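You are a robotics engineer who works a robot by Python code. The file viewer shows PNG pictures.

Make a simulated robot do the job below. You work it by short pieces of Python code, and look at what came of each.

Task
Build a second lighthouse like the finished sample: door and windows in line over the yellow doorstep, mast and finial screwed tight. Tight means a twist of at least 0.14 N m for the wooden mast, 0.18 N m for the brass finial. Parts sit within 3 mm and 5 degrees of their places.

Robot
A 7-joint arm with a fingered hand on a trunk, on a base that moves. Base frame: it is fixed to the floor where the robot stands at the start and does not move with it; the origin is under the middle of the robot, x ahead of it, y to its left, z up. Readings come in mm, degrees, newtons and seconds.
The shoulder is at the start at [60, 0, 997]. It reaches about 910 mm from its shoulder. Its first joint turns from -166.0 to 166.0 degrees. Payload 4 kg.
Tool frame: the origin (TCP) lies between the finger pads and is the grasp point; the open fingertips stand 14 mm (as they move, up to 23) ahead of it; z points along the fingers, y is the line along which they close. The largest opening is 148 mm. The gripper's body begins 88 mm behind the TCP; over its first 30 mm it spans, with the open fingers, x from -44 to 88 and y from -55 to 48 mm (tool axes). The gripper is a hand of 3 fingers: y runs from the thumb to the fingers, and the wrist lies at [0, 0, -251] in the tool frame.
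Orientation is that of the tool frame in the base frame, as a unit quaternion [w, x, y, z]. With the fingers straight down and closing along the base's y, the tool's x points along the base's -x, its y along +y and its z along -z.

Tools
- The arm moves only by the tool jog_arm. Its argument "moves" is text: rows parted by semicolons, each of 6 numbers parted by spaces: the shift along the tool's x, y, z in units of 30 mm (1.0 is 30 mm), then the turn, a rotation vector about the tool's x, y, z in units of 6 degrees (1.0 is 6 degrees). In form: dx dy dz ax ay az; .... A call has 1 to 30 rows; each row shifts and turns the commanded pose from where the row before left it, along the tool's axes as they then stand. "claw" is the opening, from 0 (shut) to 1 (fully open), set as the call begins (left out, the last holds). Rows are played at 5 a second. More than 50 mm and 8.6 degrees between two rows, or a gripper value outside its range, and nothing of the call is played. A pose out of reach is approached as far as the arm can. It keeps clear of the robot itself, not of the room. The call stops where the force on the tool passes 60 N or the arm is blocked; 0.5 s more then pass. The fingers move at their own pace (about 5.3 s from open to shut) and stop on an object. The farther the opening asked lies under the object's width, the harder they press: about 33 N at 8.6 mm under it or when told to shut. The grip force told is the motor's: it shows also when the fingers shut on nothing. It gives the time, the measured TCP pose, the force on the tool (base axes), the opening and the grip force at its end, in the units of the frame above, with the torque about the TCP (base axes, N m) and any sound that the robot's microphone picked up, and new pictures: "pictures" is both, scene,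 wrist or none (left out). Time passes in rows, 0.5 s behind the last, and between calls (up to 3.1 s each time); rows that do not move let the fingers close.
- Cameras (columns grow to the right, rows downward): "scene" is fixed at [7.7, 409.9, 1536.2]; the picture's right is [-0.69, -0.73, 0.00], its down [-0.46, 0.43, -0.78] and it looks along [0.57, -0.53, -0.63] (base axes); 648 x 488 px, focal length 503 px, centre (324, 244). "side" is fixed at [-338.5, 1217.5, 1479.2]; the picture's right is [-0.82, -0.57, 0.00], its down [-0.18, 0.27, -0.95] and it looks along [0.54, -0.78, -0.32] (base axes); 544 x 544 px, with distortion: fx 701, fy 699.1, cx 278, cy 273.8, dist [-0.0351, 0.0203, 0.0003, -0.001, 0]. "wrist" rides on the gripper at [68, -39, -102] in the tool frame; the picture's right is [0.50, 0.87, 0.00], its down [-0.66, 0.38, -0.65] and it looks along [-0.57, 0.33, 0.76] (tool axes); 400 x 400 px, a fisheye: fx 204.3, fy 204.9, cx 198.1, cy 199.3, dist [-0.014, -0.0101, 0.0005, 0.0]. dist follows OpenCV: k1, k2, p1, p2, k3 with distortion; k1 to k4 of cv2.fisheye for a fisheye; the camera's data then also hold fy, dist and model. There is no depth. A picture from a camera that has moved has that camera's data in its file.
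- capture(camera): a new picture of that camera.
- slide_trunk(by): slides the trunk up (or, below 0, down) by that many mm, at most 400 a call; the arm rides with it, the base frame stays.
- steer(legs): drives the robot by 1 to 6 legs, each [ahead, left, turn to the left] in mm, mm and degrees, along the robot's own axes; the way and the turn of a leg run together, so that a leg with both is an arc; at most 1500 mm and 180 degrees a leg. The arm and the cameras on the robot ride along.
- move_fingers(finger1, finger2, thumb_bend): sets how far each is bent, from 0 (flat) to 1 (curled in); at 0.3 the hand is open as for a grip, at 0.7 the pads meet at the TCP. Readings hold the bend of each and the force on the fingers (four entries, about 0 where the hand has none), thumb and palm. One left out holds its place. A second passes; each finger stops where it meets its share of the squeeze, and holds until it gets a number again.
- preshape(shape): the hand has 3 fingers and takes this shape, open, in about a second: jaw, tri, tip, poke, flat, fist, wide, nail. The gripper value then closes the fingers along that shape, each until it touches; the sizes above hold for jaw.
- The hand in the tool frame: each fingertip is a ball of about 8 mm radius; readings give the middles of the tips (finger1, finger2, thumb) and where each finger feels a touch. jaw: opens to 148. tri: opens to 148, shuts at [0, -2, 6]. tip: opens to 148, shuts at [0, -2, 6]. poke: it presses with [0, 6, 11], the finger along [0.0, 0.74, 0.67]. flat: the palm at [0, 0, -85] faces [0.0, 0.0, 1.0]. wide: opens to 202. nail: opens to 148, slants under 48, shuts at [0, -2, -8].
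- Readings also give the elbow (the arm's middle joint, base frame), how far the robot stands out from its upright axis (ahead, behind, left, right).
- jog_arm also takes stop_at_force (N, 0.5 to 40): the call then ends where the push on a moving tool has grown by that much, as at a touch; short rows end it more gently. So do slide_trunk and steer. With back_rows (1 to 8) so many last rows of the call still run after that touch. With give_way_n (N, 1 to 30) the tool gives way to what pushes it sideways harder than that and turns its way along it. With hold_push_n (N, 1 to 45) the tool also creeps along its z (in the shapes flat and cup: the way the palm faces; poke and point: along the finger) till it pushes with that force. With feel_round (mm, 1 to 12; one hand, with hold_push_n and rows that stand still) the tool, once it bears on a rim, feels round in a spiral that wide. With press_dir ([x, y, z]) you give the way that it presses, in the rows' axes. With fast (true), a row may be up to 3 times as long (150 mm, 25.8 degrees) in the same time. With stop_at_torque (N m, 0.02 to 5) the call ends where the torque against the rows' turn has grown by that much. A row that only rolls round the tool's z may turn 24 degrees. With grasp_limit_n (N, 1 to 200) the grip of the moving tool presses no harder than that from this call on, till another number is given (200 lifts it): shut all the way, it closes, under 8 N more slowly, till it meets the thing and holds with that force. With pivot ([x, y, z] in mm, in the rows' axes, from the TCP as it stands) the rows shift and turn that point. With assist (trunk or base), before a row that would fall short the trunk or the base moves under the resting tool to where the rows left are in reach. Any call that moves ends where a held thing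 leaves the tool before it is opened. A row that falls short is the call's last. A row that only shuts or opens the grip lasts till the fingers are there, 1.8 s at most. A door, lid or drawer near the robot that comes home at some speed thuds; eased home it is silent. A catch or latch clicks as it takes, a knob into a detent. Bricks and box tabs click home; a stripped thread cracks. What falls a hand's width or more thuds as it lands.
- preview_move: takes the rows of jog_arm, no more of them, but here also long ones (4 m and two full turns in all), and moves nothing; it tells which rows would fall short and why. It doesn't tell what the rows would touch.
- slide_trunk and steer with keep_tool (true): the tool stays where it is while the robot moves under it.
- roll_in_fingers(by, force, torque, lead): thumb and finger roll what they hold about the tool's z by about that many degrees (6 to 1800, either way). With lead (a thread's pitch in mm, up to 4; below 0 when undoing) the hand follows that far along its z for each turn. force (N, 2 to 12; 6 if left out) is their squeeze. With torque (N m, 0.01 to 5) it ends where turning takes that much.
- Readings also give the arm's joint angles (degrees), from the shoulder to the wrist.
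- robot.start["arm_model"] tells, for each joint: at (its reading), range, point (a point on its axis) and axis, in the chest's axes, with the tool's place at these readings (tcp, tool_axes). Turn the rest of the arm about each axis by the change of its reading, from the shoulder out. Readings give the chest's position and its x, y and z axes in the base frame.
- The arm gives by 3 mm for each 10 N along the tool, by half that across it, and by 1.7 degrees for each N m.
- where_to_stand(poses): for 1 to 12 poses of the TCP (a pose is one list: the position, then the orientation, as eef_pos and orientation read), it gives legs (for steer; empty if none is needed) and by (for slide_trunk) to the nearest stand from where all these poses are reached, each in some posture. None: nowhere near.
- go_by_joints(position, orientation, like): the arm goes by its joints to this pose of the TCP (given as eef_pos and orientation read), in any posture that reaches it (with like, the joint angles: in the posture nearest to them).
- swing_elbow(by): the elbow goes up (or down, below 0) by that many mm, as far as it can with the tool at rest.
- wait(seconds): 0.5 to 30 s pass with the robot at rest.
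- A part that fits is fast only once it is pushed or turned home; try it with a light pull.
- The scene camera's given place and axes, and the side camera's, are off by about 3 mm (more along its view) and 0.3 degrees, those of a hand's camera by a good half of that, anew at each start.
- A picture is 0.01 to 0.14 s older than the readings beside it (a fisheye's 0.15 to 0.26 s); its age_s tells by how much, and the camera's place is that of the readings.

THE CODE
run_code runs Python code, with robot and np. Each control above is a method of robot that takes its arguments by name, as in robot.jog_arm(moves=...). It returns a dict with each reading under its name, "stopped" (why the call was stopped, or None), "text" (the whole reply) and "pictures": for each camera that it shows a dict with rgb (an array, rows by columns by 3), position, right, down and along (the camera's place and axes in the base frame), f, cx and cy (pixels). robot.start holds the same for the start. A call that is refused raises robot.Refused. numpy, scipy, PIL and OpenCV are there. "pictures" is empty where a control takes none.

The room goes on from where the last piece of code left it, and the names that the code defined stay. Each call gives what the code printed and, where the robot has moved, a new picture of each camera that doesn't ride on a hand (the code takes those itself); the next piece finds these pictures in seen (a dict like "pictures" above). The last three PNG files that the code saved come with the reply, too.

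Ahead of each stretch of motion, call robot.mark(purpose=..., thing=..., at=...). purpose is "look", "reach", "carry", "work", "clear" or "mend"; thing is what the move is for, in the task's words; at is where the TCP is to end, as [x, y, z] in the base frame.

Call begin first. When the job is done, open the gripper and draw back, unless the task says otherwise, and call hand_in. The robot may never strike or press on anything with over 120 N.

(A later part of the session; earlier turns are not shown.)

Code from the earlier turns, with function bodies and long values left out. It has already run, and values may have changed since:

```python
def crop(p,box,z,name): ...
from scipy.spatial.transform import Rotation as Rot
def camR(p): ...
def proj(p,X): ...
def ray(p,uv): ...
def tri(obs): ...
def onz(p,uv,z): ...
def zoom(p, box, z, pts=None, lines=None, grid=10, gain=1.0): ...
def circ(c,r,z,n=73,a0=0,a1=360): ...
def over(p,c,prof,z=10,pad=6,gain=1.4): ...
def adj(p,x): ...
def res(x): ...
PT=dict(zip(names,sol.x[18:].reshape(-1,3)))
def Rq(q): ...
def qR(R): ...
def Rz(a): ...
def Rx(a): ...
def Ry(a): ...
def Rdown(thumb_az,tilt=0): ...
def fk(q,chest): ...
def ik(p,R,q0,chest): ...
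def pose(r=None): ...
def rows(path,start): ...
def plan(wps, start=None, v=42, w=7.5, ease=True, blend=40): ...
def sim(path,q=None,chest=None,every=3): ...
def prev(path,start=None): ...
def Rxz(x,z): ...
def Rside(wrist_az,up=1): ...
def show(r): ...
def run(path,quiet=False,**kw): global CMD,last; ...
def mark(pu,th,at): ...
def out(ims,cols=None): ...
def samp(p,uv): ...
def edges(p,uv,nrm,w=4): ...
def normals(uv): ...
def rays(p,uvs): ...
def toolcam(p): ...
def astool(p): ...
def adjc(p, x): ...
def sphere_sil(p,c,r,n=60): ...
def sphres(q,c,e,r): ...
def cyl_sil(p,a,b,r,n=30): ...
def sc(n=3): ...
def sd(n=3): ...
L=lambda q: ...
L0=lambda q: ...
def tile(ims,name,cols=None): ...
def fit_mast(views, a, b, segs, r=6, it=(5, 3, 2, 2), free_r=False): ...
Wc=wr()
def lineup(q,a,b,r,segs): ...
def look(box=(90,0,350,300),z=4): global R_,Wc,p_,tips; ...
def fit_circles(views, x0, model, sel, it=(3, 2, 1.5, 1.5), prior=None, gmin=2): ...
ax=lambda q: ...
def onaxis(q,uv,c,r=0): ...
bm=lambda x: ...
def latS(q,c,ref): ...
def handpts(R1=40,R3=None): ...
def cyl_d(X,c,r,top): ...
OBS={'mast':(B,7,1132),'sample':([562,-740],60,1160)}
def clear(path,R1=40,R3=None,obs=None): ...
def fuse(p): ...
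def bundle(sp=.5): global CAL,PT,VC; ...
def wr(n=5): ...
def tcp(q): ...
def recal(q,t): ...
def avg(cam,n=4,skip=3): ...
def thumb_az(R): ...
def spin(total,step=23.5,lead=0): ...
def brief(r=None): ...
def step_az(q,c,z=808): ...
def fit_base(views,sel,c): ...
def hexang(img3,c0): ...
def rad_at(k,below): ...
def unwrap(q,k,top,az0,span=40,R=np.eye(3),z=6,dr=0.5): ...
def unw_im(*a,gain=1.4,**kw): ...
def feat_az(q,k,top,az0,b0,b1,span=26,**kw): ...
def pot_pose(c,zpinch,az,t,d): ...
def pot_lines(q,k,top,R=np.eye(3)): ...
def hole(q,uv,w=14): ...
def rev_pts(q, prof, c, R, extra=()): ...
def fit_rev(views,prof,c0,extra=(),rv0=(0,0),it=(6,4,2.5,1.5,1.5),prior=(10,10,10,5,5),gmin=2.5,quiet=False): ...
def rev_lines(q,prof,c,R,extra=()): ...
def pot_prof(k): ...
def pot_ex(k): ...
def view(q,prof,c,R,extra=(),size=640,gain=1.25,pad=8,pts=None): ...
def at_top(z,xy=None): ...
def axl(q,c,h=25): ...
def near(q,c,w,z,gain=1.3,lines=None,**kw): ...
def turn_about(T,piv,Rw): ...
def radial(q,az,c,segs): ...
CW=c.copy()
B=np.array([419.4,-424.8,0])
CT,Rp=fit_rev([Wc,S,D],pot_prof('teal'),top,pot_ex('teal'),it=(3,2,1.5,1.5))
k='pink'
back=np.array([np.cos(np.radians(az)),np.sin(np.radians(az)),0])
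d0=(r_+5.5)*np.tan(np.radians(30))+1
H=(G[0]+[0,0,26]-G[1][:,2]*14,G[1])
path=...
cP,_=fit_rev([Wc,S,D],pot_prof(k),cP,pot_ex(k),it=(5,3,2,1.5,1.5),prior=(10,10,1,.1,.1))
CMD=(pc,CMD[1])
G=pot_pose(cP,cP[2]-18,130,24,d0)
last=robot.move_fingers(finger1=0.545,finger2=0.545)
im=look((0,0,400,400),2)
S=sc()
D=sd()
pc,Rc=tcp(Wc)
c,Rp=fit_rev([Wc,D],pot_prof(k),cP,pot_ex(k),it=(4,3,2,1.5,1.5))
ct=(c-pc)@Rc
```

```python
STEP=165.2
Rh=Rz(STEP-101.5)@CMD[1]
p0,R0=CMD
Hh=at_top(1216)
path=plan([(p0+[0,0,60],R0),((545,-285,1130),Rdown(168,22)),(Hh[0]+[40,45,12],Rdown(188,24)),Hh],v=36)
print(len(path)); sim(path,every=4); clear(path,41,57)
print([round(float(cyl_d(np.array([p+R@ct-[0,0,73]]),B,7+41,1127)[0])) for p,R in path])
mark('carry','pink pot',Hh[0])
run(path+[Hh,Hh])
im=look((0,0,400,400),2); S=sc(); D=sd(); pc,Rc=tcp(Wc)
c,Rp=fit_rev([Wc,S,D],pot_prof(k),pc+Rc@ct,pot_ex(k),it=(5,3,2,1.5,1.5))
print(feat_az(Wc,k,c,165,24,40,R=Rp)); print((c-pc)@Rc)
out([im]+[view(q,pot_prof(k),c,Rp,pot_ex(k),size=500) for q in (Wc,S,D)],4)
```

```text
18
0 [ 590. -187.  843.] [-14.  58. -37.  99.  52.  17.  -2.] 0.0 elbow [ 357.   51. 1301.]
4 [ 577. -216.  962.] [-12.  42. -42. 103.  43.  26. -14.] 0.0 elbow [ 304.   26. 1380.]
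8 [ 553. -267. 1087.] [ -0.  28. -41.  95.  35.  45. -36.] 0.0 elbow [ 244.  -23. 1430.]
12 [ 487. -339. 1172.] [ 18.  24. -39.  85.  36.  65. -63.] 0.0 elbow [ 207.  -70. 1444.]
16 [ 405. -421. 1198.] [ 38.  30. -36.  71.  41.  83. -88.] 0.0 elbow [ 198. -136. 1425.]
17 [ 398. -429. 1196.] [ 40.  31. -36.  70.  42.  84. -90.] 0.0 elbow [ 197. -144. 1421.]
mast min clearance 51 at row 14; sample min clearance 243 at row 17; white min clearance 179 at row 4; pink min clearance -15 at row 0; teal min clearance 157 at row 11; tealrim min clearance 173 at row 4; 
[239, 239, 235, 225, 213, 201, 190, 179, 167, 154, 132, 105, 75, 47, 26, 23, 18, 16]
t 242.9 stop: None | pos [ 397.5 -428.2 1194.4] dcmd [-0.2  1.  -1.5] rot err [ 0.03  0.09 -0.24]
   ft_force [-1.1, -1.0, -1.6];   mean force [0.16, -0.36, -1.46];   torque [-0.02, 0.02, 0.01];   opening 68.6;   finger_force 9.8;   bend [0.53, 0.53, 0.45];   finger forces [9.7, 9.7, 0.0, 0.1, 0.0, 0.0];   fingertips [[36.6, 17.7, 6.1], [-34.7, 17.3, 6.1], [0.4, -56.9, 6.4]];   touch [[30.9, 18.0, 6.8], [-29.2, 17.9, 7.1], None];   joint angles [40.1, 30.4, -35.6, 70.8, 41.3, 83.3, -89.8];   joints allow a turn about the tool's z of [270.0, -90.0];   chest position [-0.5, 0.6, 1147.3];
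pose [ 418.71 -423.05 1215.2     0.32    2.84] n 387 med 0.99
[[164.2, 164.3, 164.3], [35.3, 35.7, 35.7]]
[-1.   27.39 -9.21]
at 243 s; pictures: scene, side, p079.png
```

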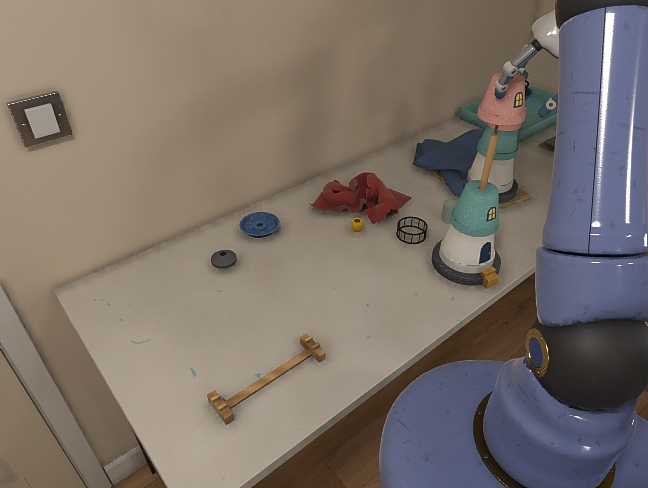

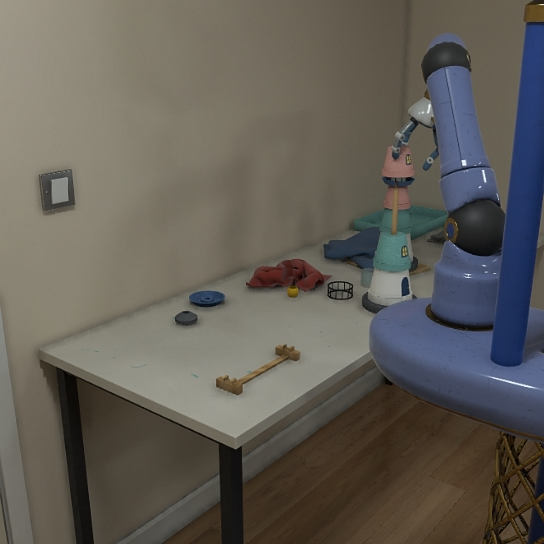

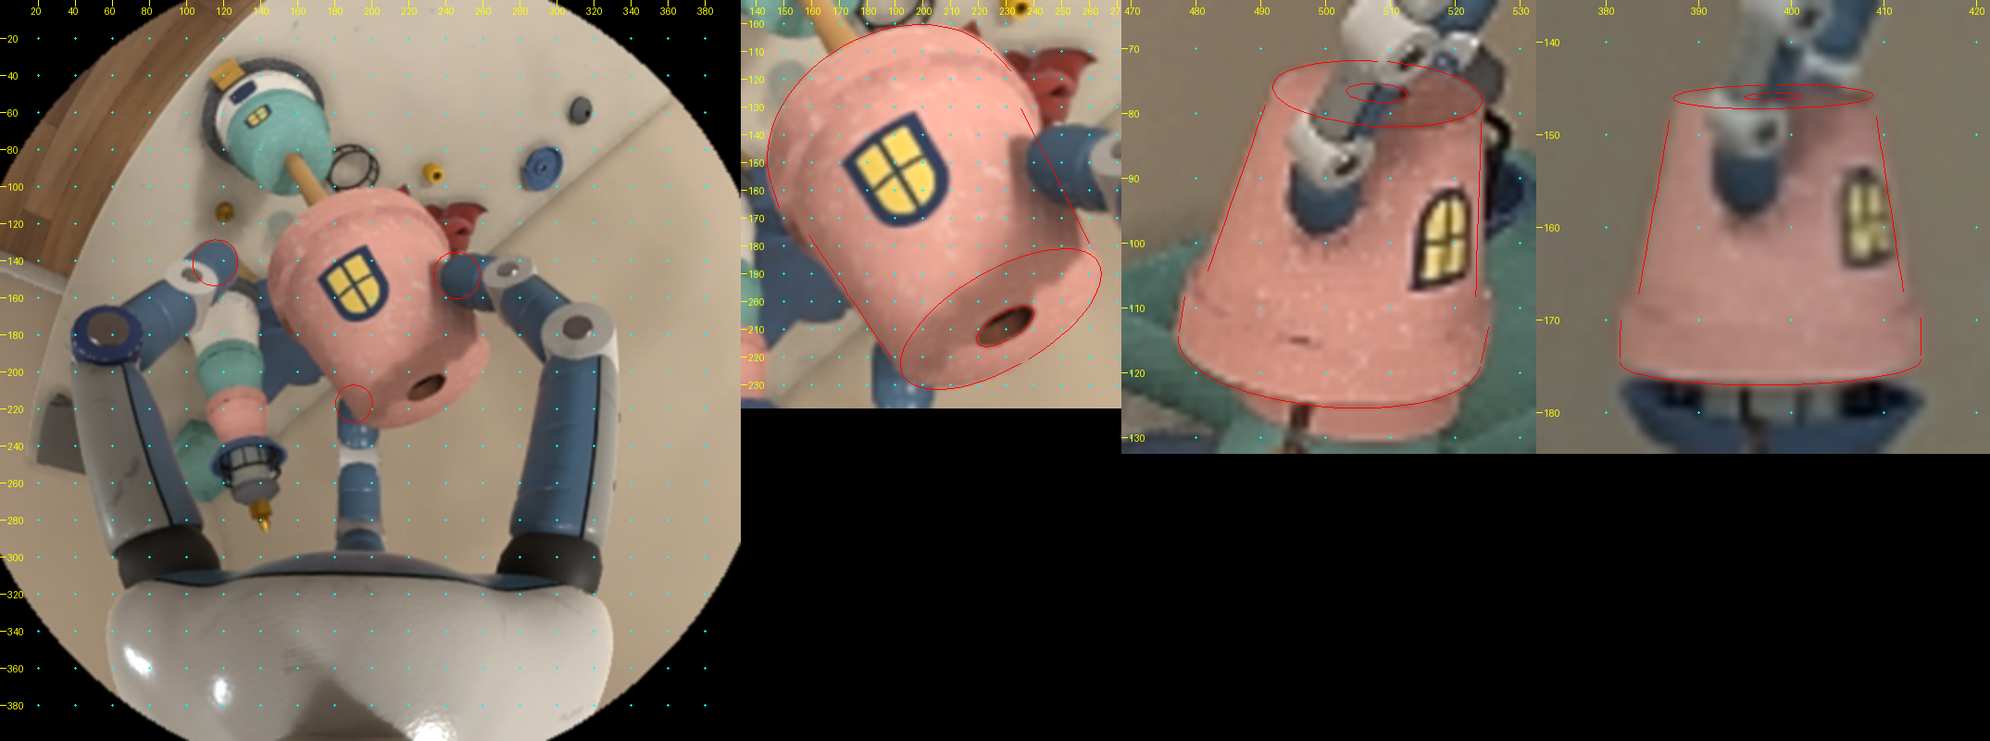

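```python
VC['T4']=Wc
ct=((c-pc)@Rc*2+ct)/3
CMD=(pc,CMD[1])
Rh=Rz(0.8)@Rot.from_rotvec(np.radians([-0.3,-2.3,0])).as_matrix()@CMD[1]
xy=np.array([419.8,-424.9])
T=at_top(1146,xy); mark('carry','pink pot',at_top(1042,xy)[0])
run(plan([T],v=22),quiet=True)
print(pose()[0]-T[0])
T=at_top(1116,xy); run(plan([T],v=6,ease=False)+[T],stop_at_force=3.5)
im=look((0,0,400,400),2); S=sc(); D=sd(); pc,Rc=tcp(Wc)
c,Rp=fit_rev([Wc,S,D],pot_prof(k),pc+Rc@ct,pot_ex(k),it=(3,2,1.5,1.5))
top=pc+Rc@ct;print(top)
out([near(Wc,top,30,12,lines=axl(Wc,top,10)),near(S,top,15,24,lines=axl(S,top,10)),near(D,top,12,24,lines=axl(D,top,10))],3)
```

```text
[ 0.4   2.27 -0.66]
t 246.3 stop: None | pos [ 401.4 -428.  1097. ] dcmd [1.9 1.5 1.5] rot err [-0.23  0.21  0.03]
   ft_force [0.1, -0.7, -1.1];   torque [0.0, 0.04, 0.03];   opening 68.6;   finger_force 9.6;   bend [0.53, 0.53, 0.45];   finger forces [9.7, 9.7, 0.0, 0.0, 0.0, 0.0];   fingertips [[36.6, 17.7, 6.1], [-34.7, 17.3, 6.1], [0.4, -56.9, 6.4]];   touch [[31.6, 18.3, 6.5], [-29.9, 18.1, 7.1], None];   joint angles [39.9, 33.4, -33.6, 84.8, 47.0, 69.4, -101.5];   joints allow a turn about the tool's z of [280.0, -80.0];   chest position [0.2, 0.4, 1148.1];
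pose [ 421.58 -423.24 1117.1    -0.33    0.89] n 379 med 0.81
[ 421.39 -423.19 1117.48]
at 246 s; pictures: scene, side, p080.png
```

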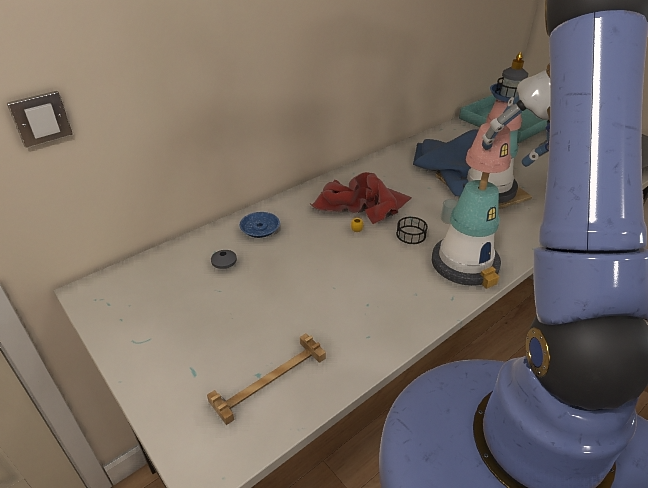

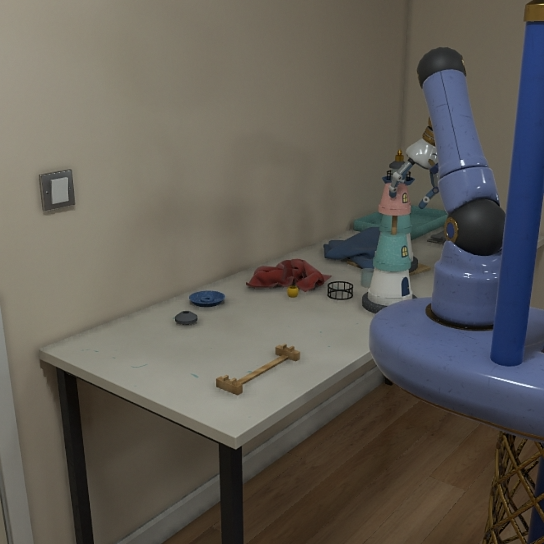

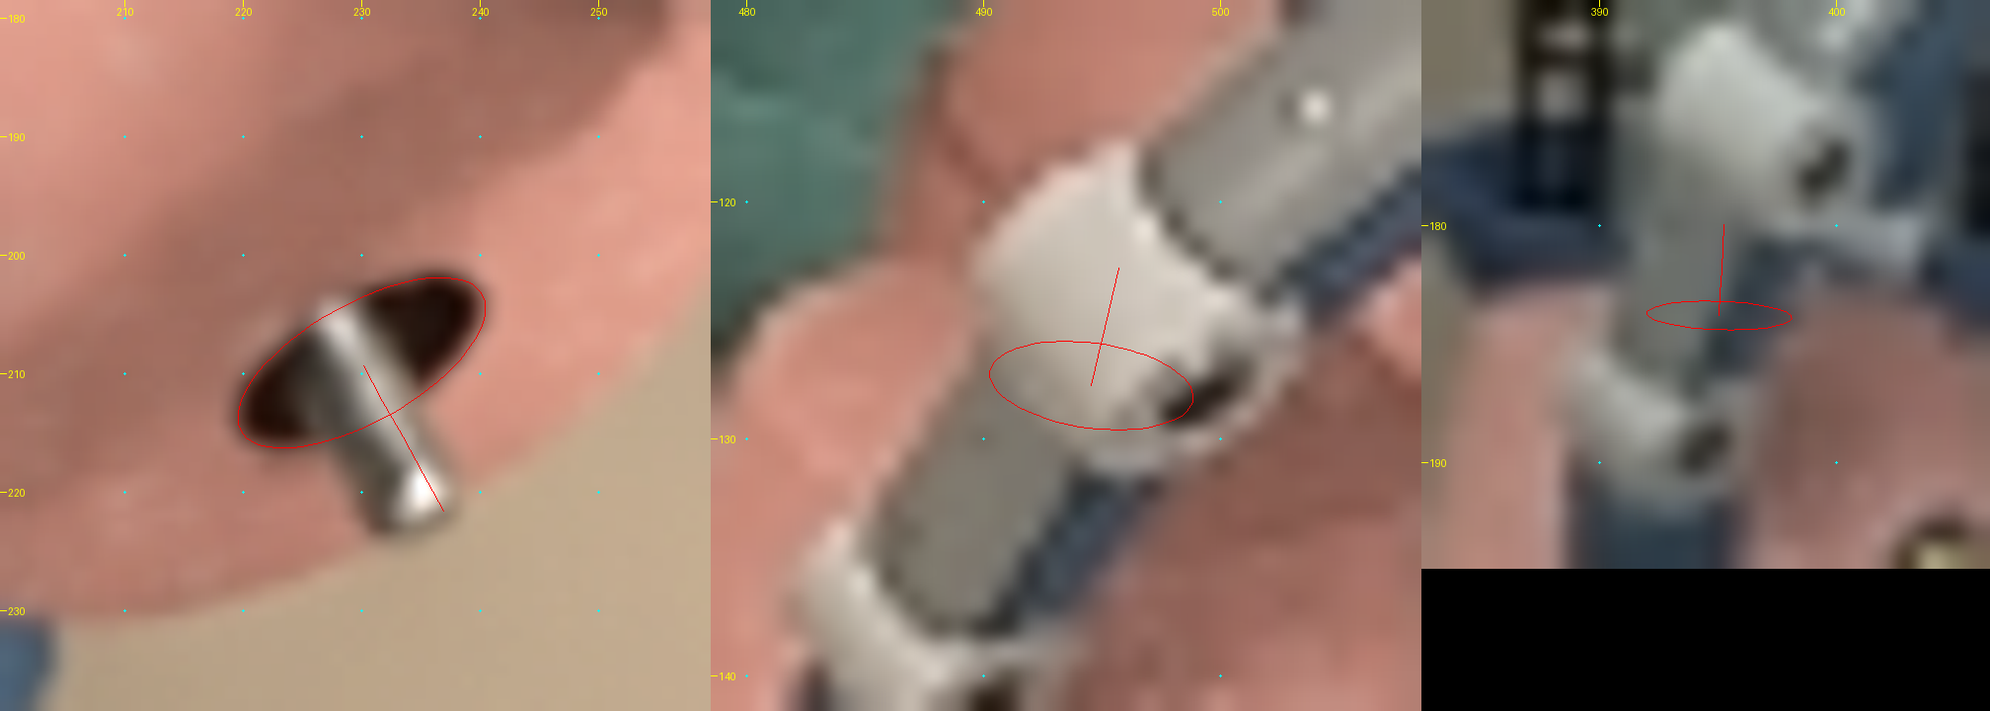

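```python
X,e=tri([(Wc,(233.6,220.7)),(S,(497,123.4))]);print(X,e,X-top, onz(Wc,(233.6,220.7),1126)-top, onaxis(Wc,(233.6,220.7),top))
print(feat_az(Wc,k,c,165,24,40,R=Rp))
```

```text
[ 419.04 -424.02 1126.7 ] [array([0.1, 0.2]), array([-0. ,  0.1])] [-2.36 -0.84  9.22] [-1.06 -1.31  8.52] (array([ 420.81, -424.68, 1125.8 ]), np.float64(-1.61))
[[165.7, 165.7, 165.7], [35.3, 35.7, 36.0]]
at 246 s; pictures: none, as the robot has not moved
```

```python
p,R=CMD
p1=p+[-1.8,-1.1,-2]
path=[(p1,R)]+[(p1+[0,0,-z],R) for z in (3,6,9,13,18,24,31,38,45,52)]
r=run(path+[path[-1]],stop_at_force=3.5)
im=look((0,0,400,400),2); S=sc(); D=sd(); pc,Rc=tcp(Wc);top=pc+Rc@ct;print(top)
c,Rp=fit_rev([Wc,S,D],pot_prof(k),top,pot_ex(k),it=(3,2,1.5,1.5))
print(feat_az(Wc,k,c,165,24,40,R=Rp),feat_az(Wc,'teal',CT,165,33,52),feat_az(Wc,'white',CW,165,55,82),step_az(Wc,B))
out([im]+[view(q,pot_prof(k),c,Rp,pot_ex(k),size=500) for q in (Wc,S,D)],4)
```

```text
t 249.2 stop: None | pos [ 398.4 -431.5 1041.5] dcmd [ 0.7 -0.9  0. ] rot err [-0.23  0.21  0.03]
   ft_force [0.6, 2.3, -1.4];   torque [-0.02, 0.02, 0.01];   opening 68.6;   finger_force 9.9;   bend [0.52, 0.53, 0.45];   finger forces [10.3, 9.6, 0.0, 0.0, 0.0, 0.0];   fingertips [[36.6, 17.7, 6.1], [-34.7, 17.3, 6.1], [0.4, -56.9, 6.4]];   touch [[31.0, 18.1, 7.1], [-29.4, 18.0, 6.4], None];   joint angles [41.8, 37.1, -31.0, 88.6, 50.2, 63.6, -107.0];   joints allow a turn about the tool's z of [290.0, -70.0];   chest position [0.1, 0.5, 1148.1];
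[ 418.7  -426.91 1062.6 ]
pose [ 419.49 -426.7  1062.02   -0.95    1.58] n 366 med 0.84
[[165.6, 165.6, 165.7], [35.5, 35.8, 36.0]] [[166.3, 166.2, 166.2], [33.7, 34.5, 34.7]] [[166.0, 166.1, 166.1], [34.3, 34.5, 34.5]] (np.float64(165.60050448739486), np.float64(76.10556246518907), np.int64(387))
at 249 s; pictures: scene, side, p081.png
```

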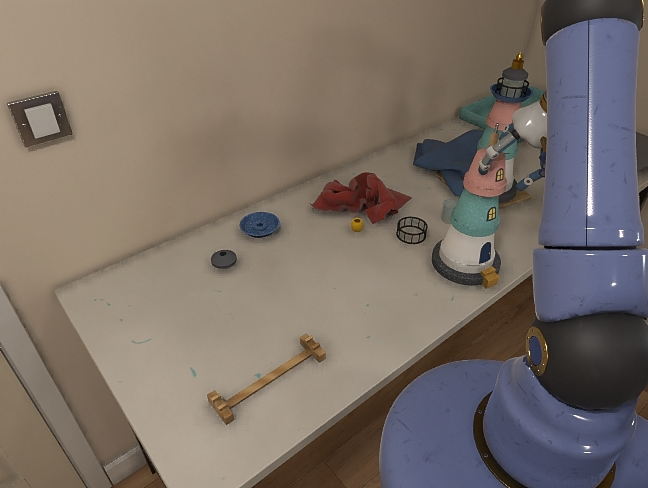

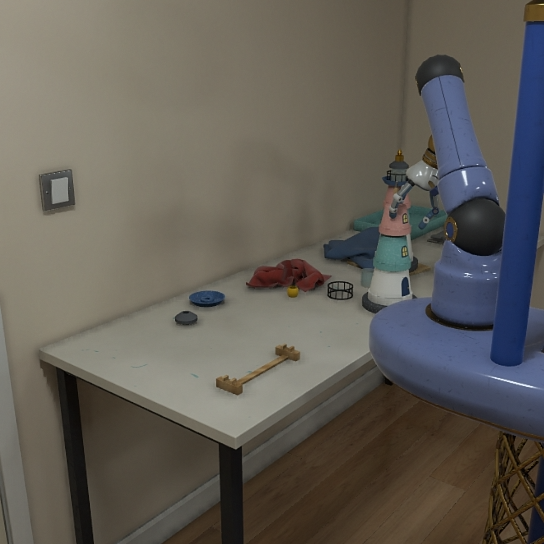

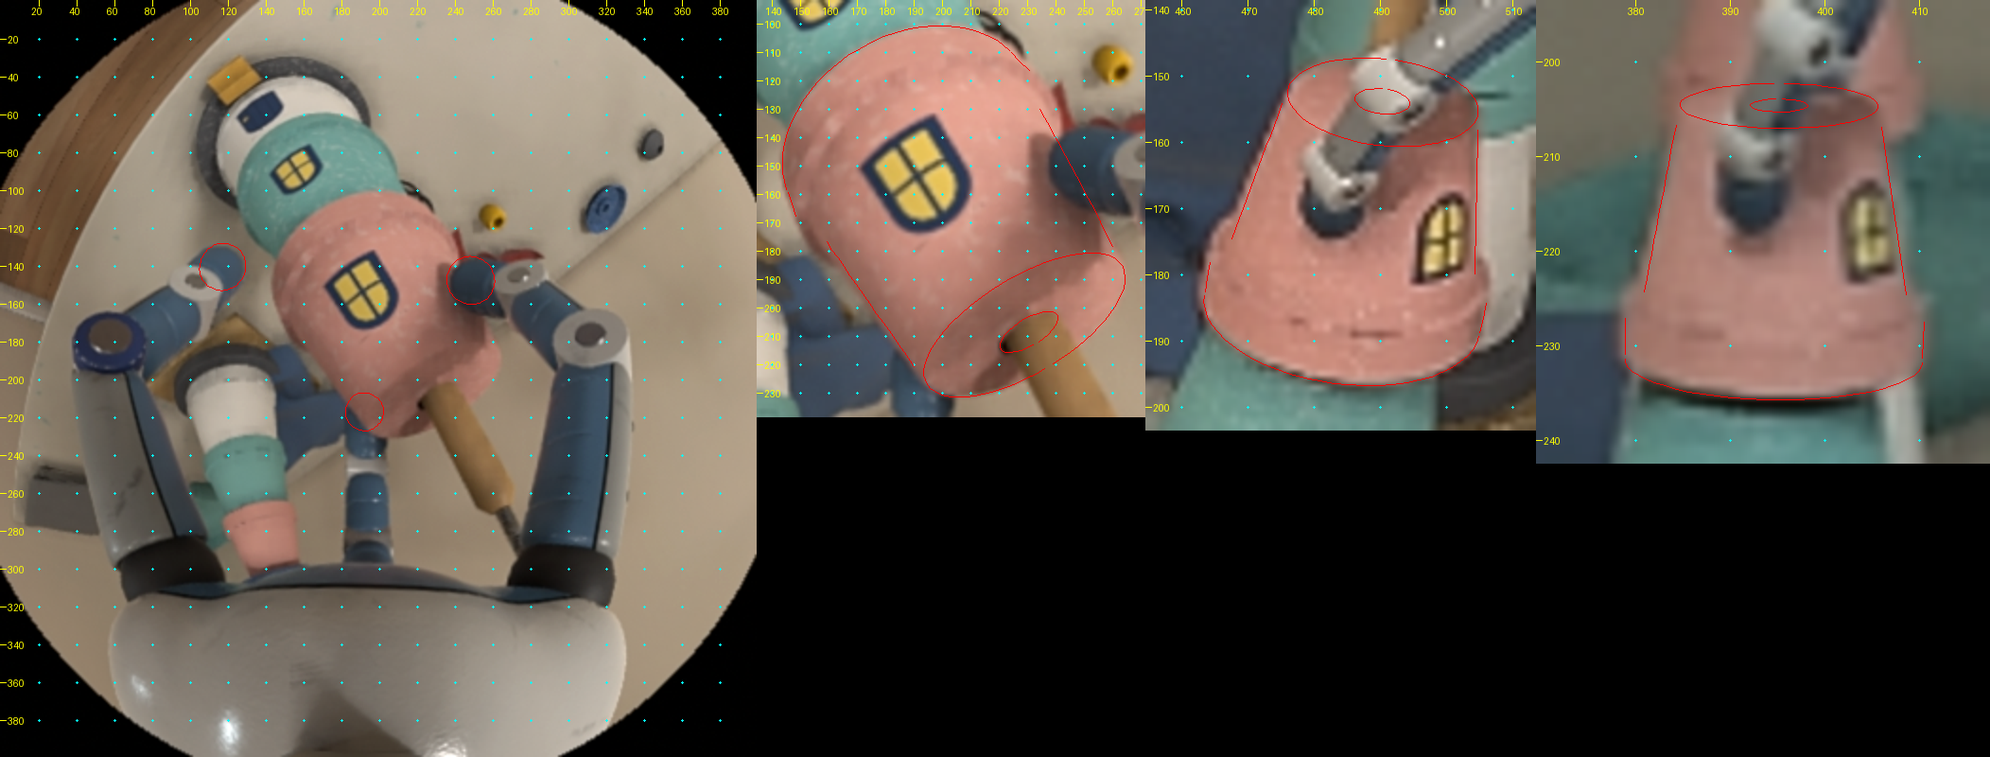

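```python
T=turn_about(CMD,c,Rz(0.3)@Rot.from_rotvec(np.radians([0.7,-1.2,0])).as_matrix());T=(T[0]+[0.7,2.1,-2],T[1])
path=[T]+[(T[0]+[0,0,-z],T[1]) for z in (3,7,11,14,16.5,18.5,20,21.5,23)]
r=run(path,stop_at_force=5)
im=look((0,0,400,400),2); S=sc(); D=sd(); pc,Rc=tcp(Wc);top=pc+Rc@ct;print(top)
c,Rp=fit_rev([Wc,S,D],pot_prof(k),top,pot_ex(k),it=(3,2,1.5,1.5))
print(feat_az(Wc,k,c,165,24,40,R=Rp),feat_az(Wc,'teal',CT,165,33,52),feat_az(Wc,'white',CW,165,55,82),step_az(Wc,B))
out([im]+[view(q,pot_prof(k),c,Rp,pot_ex(k),size=500) for q in (Wc,S,D)],4)
```

```text
t 251.5 stop: stopped in row 9: the force on the tool changed by as much as was asked; the commanded pose now lies on the row's line, as far along as the tool got | pos [ 400.2 -428.9 1023.3] dcmd [ 1.3 -0.6  7.3] rot err [-0.05 -0.08 -0.01]
   ft_force [-0.2, -0.7, 0.4];   torque [0.01, -0.01, 0.02];   opening 68.7;   finger_force 10.1;   bend [0.53, 0.53, 0.45];   finger forces [10.1, 10.2, 0.1, 0.1, 0.0, 0.1];   fingertips [[35.1, 19.4, 5.9], [-34.7, 17.3, 6.1], [0.4, -56.9, 6.4]];   touch [[30.7, 18.8, 6.4], [-30.4, 18.0, 7.2], None];   joint angles [43.5, 38.5, -29.1, 89.9, 52.6, 62.3, -110.0];   joints allow a turn about the tool's z of [290.0, -70.0];   chest position [-0.0, 0.4, 1148.0];   stopped in row 9 the force on the tool changed by as much as was asked; the commanded pose now lies on the row's line, as far along as the tool got;
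[ 419.34 -424.57 1044.67]
pose [ 420.06 -424.68 1044.43    0.5     0.49] n 355 med 0.89
[[166.0, 166.1, 166.2], [35.7, 35.8, 36.0]] [[165.2, 165.2, 165.2], [34.5, 35.0, 35.2]] [[165.2, 165.2, 165.3], [34.5, 34.8, 35.0]] (np.float64(165.4229080373289), np.float64(76.25344278352895), np.int64(461))
at 252 s; pictures: scene, side, p082.png
```

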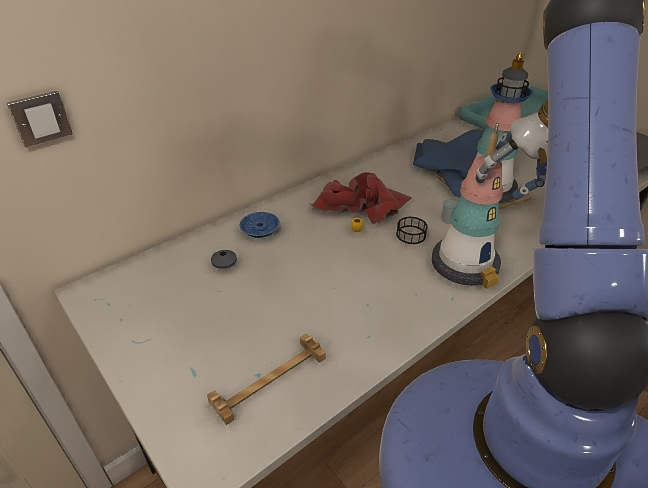

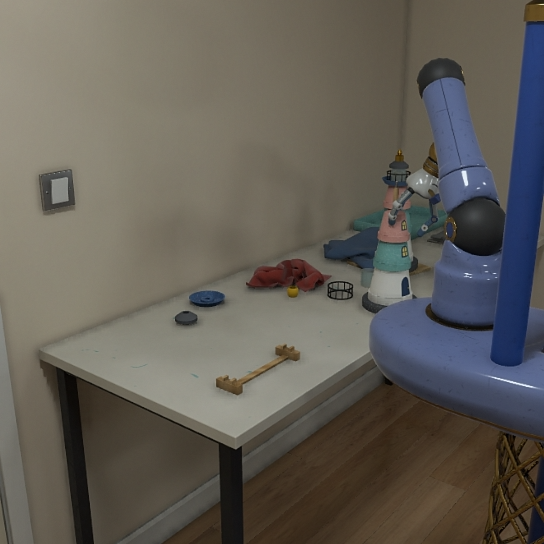

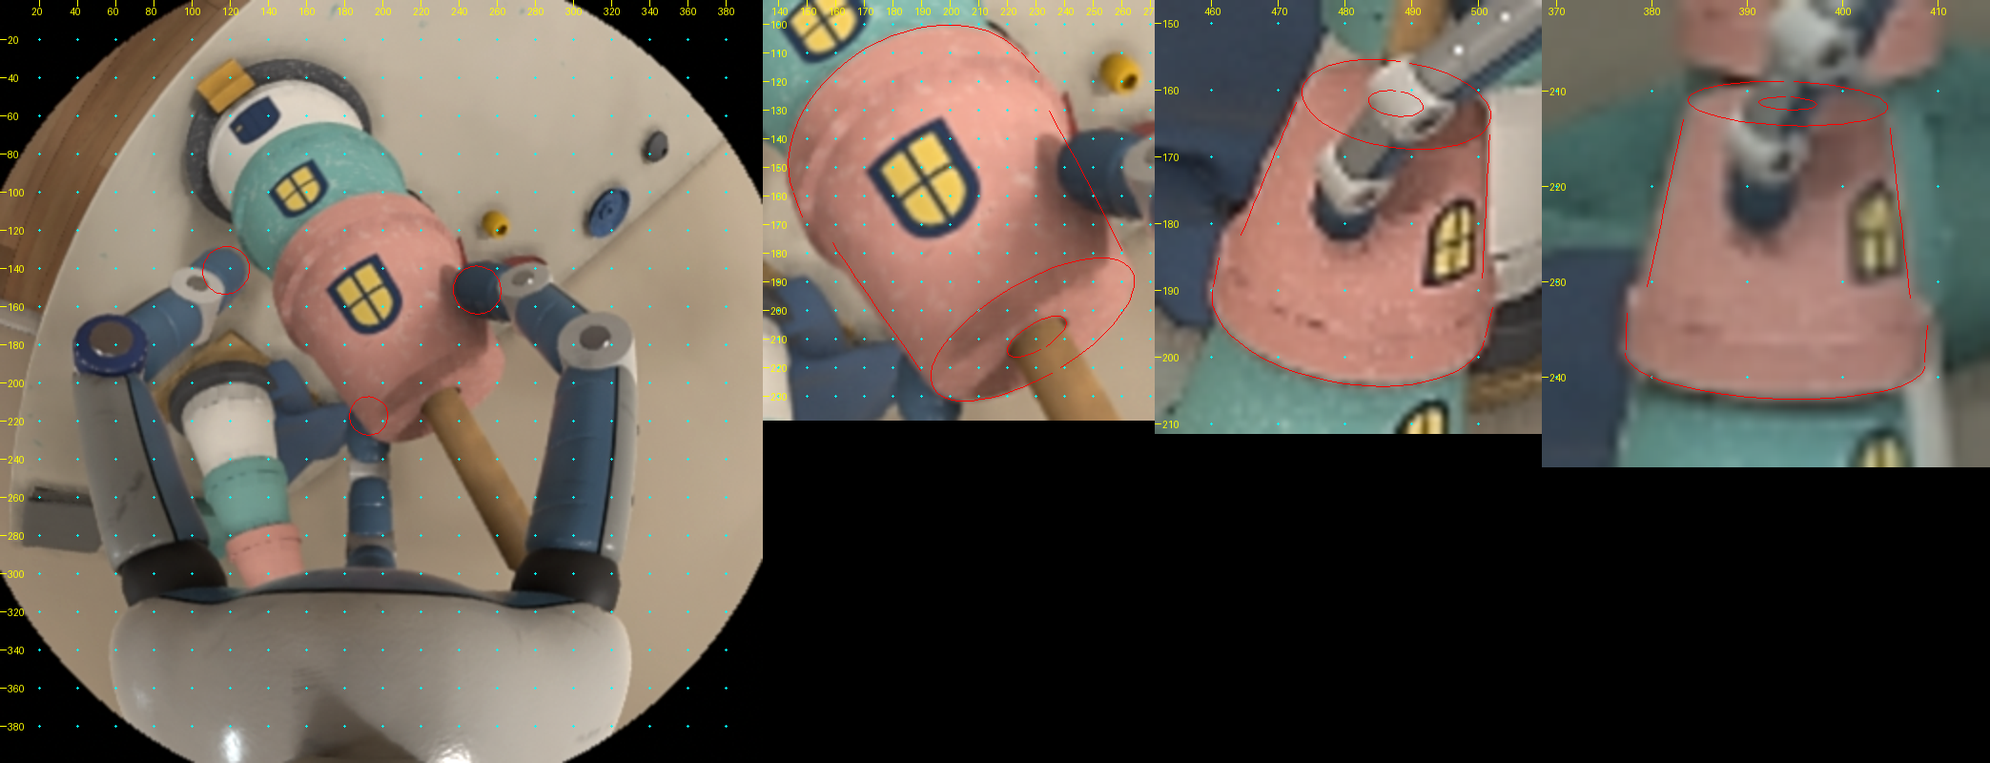

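```python
VC['T5']=Wc
def mod(x): return [(np.array([x[0],x[1],x[2]]),50),(np.array([x[0],x[1],x[3]]),41),(np.array([x[0],x[1],x[4]]),60)]
vs=[VC['S'],VC['D'],VC['T4'],VC['T5']]
xs=fit_circles(vs,[562,-740,902,976,809],mod,[[(0,-70,70),(1,-70,70),(2,-70,70)]]*2+[[(0,-60,60),(1,-60,60)],[(0,-60,60),(1,-60,60),(2,-60,60)]],it=(3,2,1.5,1.2))
def ln(q,x): 
    o=[]
    for c_,r_ in mod(x):
        d=q['position']-c_;az=np.degrees(np.arctan2(d[1],d[0]));o.append(proj(q,circ(c_,r_,c_[2],30,az-85,az+85)))
    return o
xo=fit_circles([S,D],[420,-425,896,972,802],mod,[[(0,-70,70),(1,-70,70),(2,-70,30)]]*2,it=(2,1.5,1.2),prior=[.5,.5,10,10,10])
out([near(q,[562,-740,900],70,5,lines=ln(q,xs)) for q in vs]+[near(q,[420,-425,900],70,5,lines=ln(q,xo)) for q in (S,D)],3)
```

```text
fit [ 551.13 -722.52  907.47  983.64  815.09] med res px 0.17
fit [ 420.37 -425.3   896.19  972.03  803.3 ] med res px 0.10
at 252 s; pictures: p083.png
```

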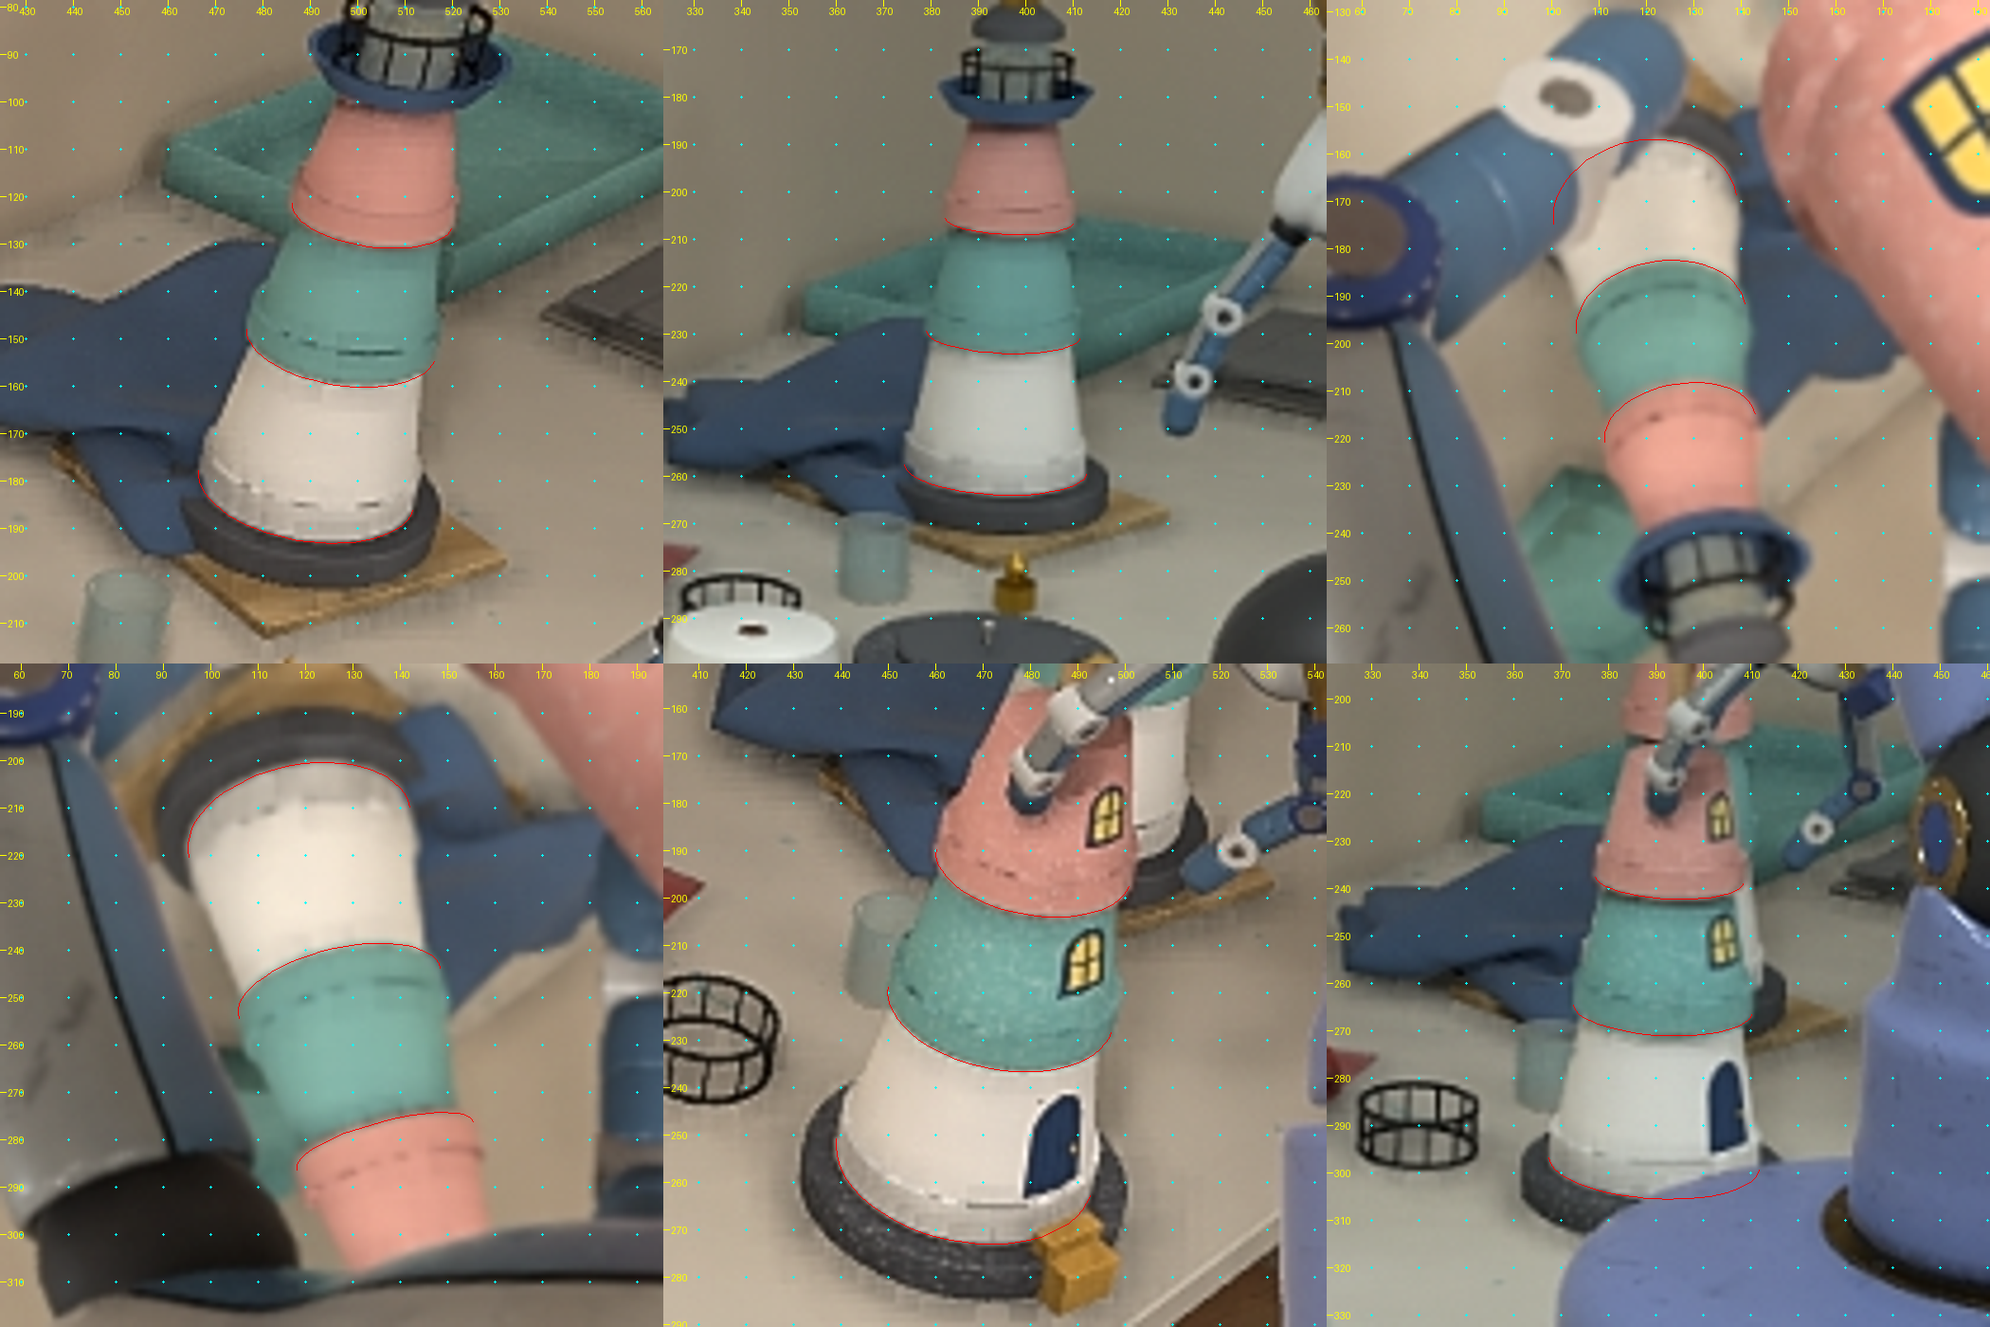

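```python
SA=np.array([551.1,-722.5,0]);OBS['sample']=(SA,60,1165)
mark('clear','pink pot',pose()[0])
last=robot.move_fingers(finger1=0.45,finger2=0.45); show(last)
im=look((0,0,400,400),2); S=sc(); D=sd()
CP,Rp=fit_rev([Wc,S,D],pot_prof(k),c,pot_ex(k),it=(3,2,1.5,1.5))
print(feat_az(Wc,k,CP,165,24,40,R=Rp))
out([near(VC['T4'],SA+[0,0,1105],32,10,gain=1.6),near(VC['S'],SA+[0,0,1105],32,10,gain=1.6),near(VC['D'],SA+[0,0,1105],22,14,gain=1.8)],3)
ims=[]
for nm in('saucer','roof','bead'):
    for q in (S,D,VC['T2'],VC['T1']):
        ims.append(near(q,PT[nm]-[0,0,8],26,8,gain=1.6))
out(ims,4)
```

```text
t 252.5 stop: None | pos [ 400.2 -428.8 1023.1] dcmd [ 0.   0.1 -0.2] rot err [0. 0. 0.]
   ft_force [0.1, 0.6, 0.0];   mean force [-0.26, -0.08, 0.12];   torque [-0.03, 0.02, 0.0];   opening 81.6;   finger_force 0.0;   bend [0.45, 0.45, 0.43];   finger forces [0.1, 0.0, 0.0, 0.1, 0.0, 0.0];   fingertips [[48.1, 27.4, 5.6], [-47.9, 27.2, 5.8], [0.4, -56.9, 6.4]];   joint angles [43.5, 38.5, -29.1, 89.9, 52.6, 62.3, -110.0];   chest position [-0.0, 0.4, 1148.1];
pose [ 420.55 -424.53 1044.51    0.54    0.43] n 349 med 0.80
[[166.3, 166.3, 166.4], [35.7, 36.0, 36.2]]
at 252 s; pictures: scene, side, p084.png, p085.png
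```

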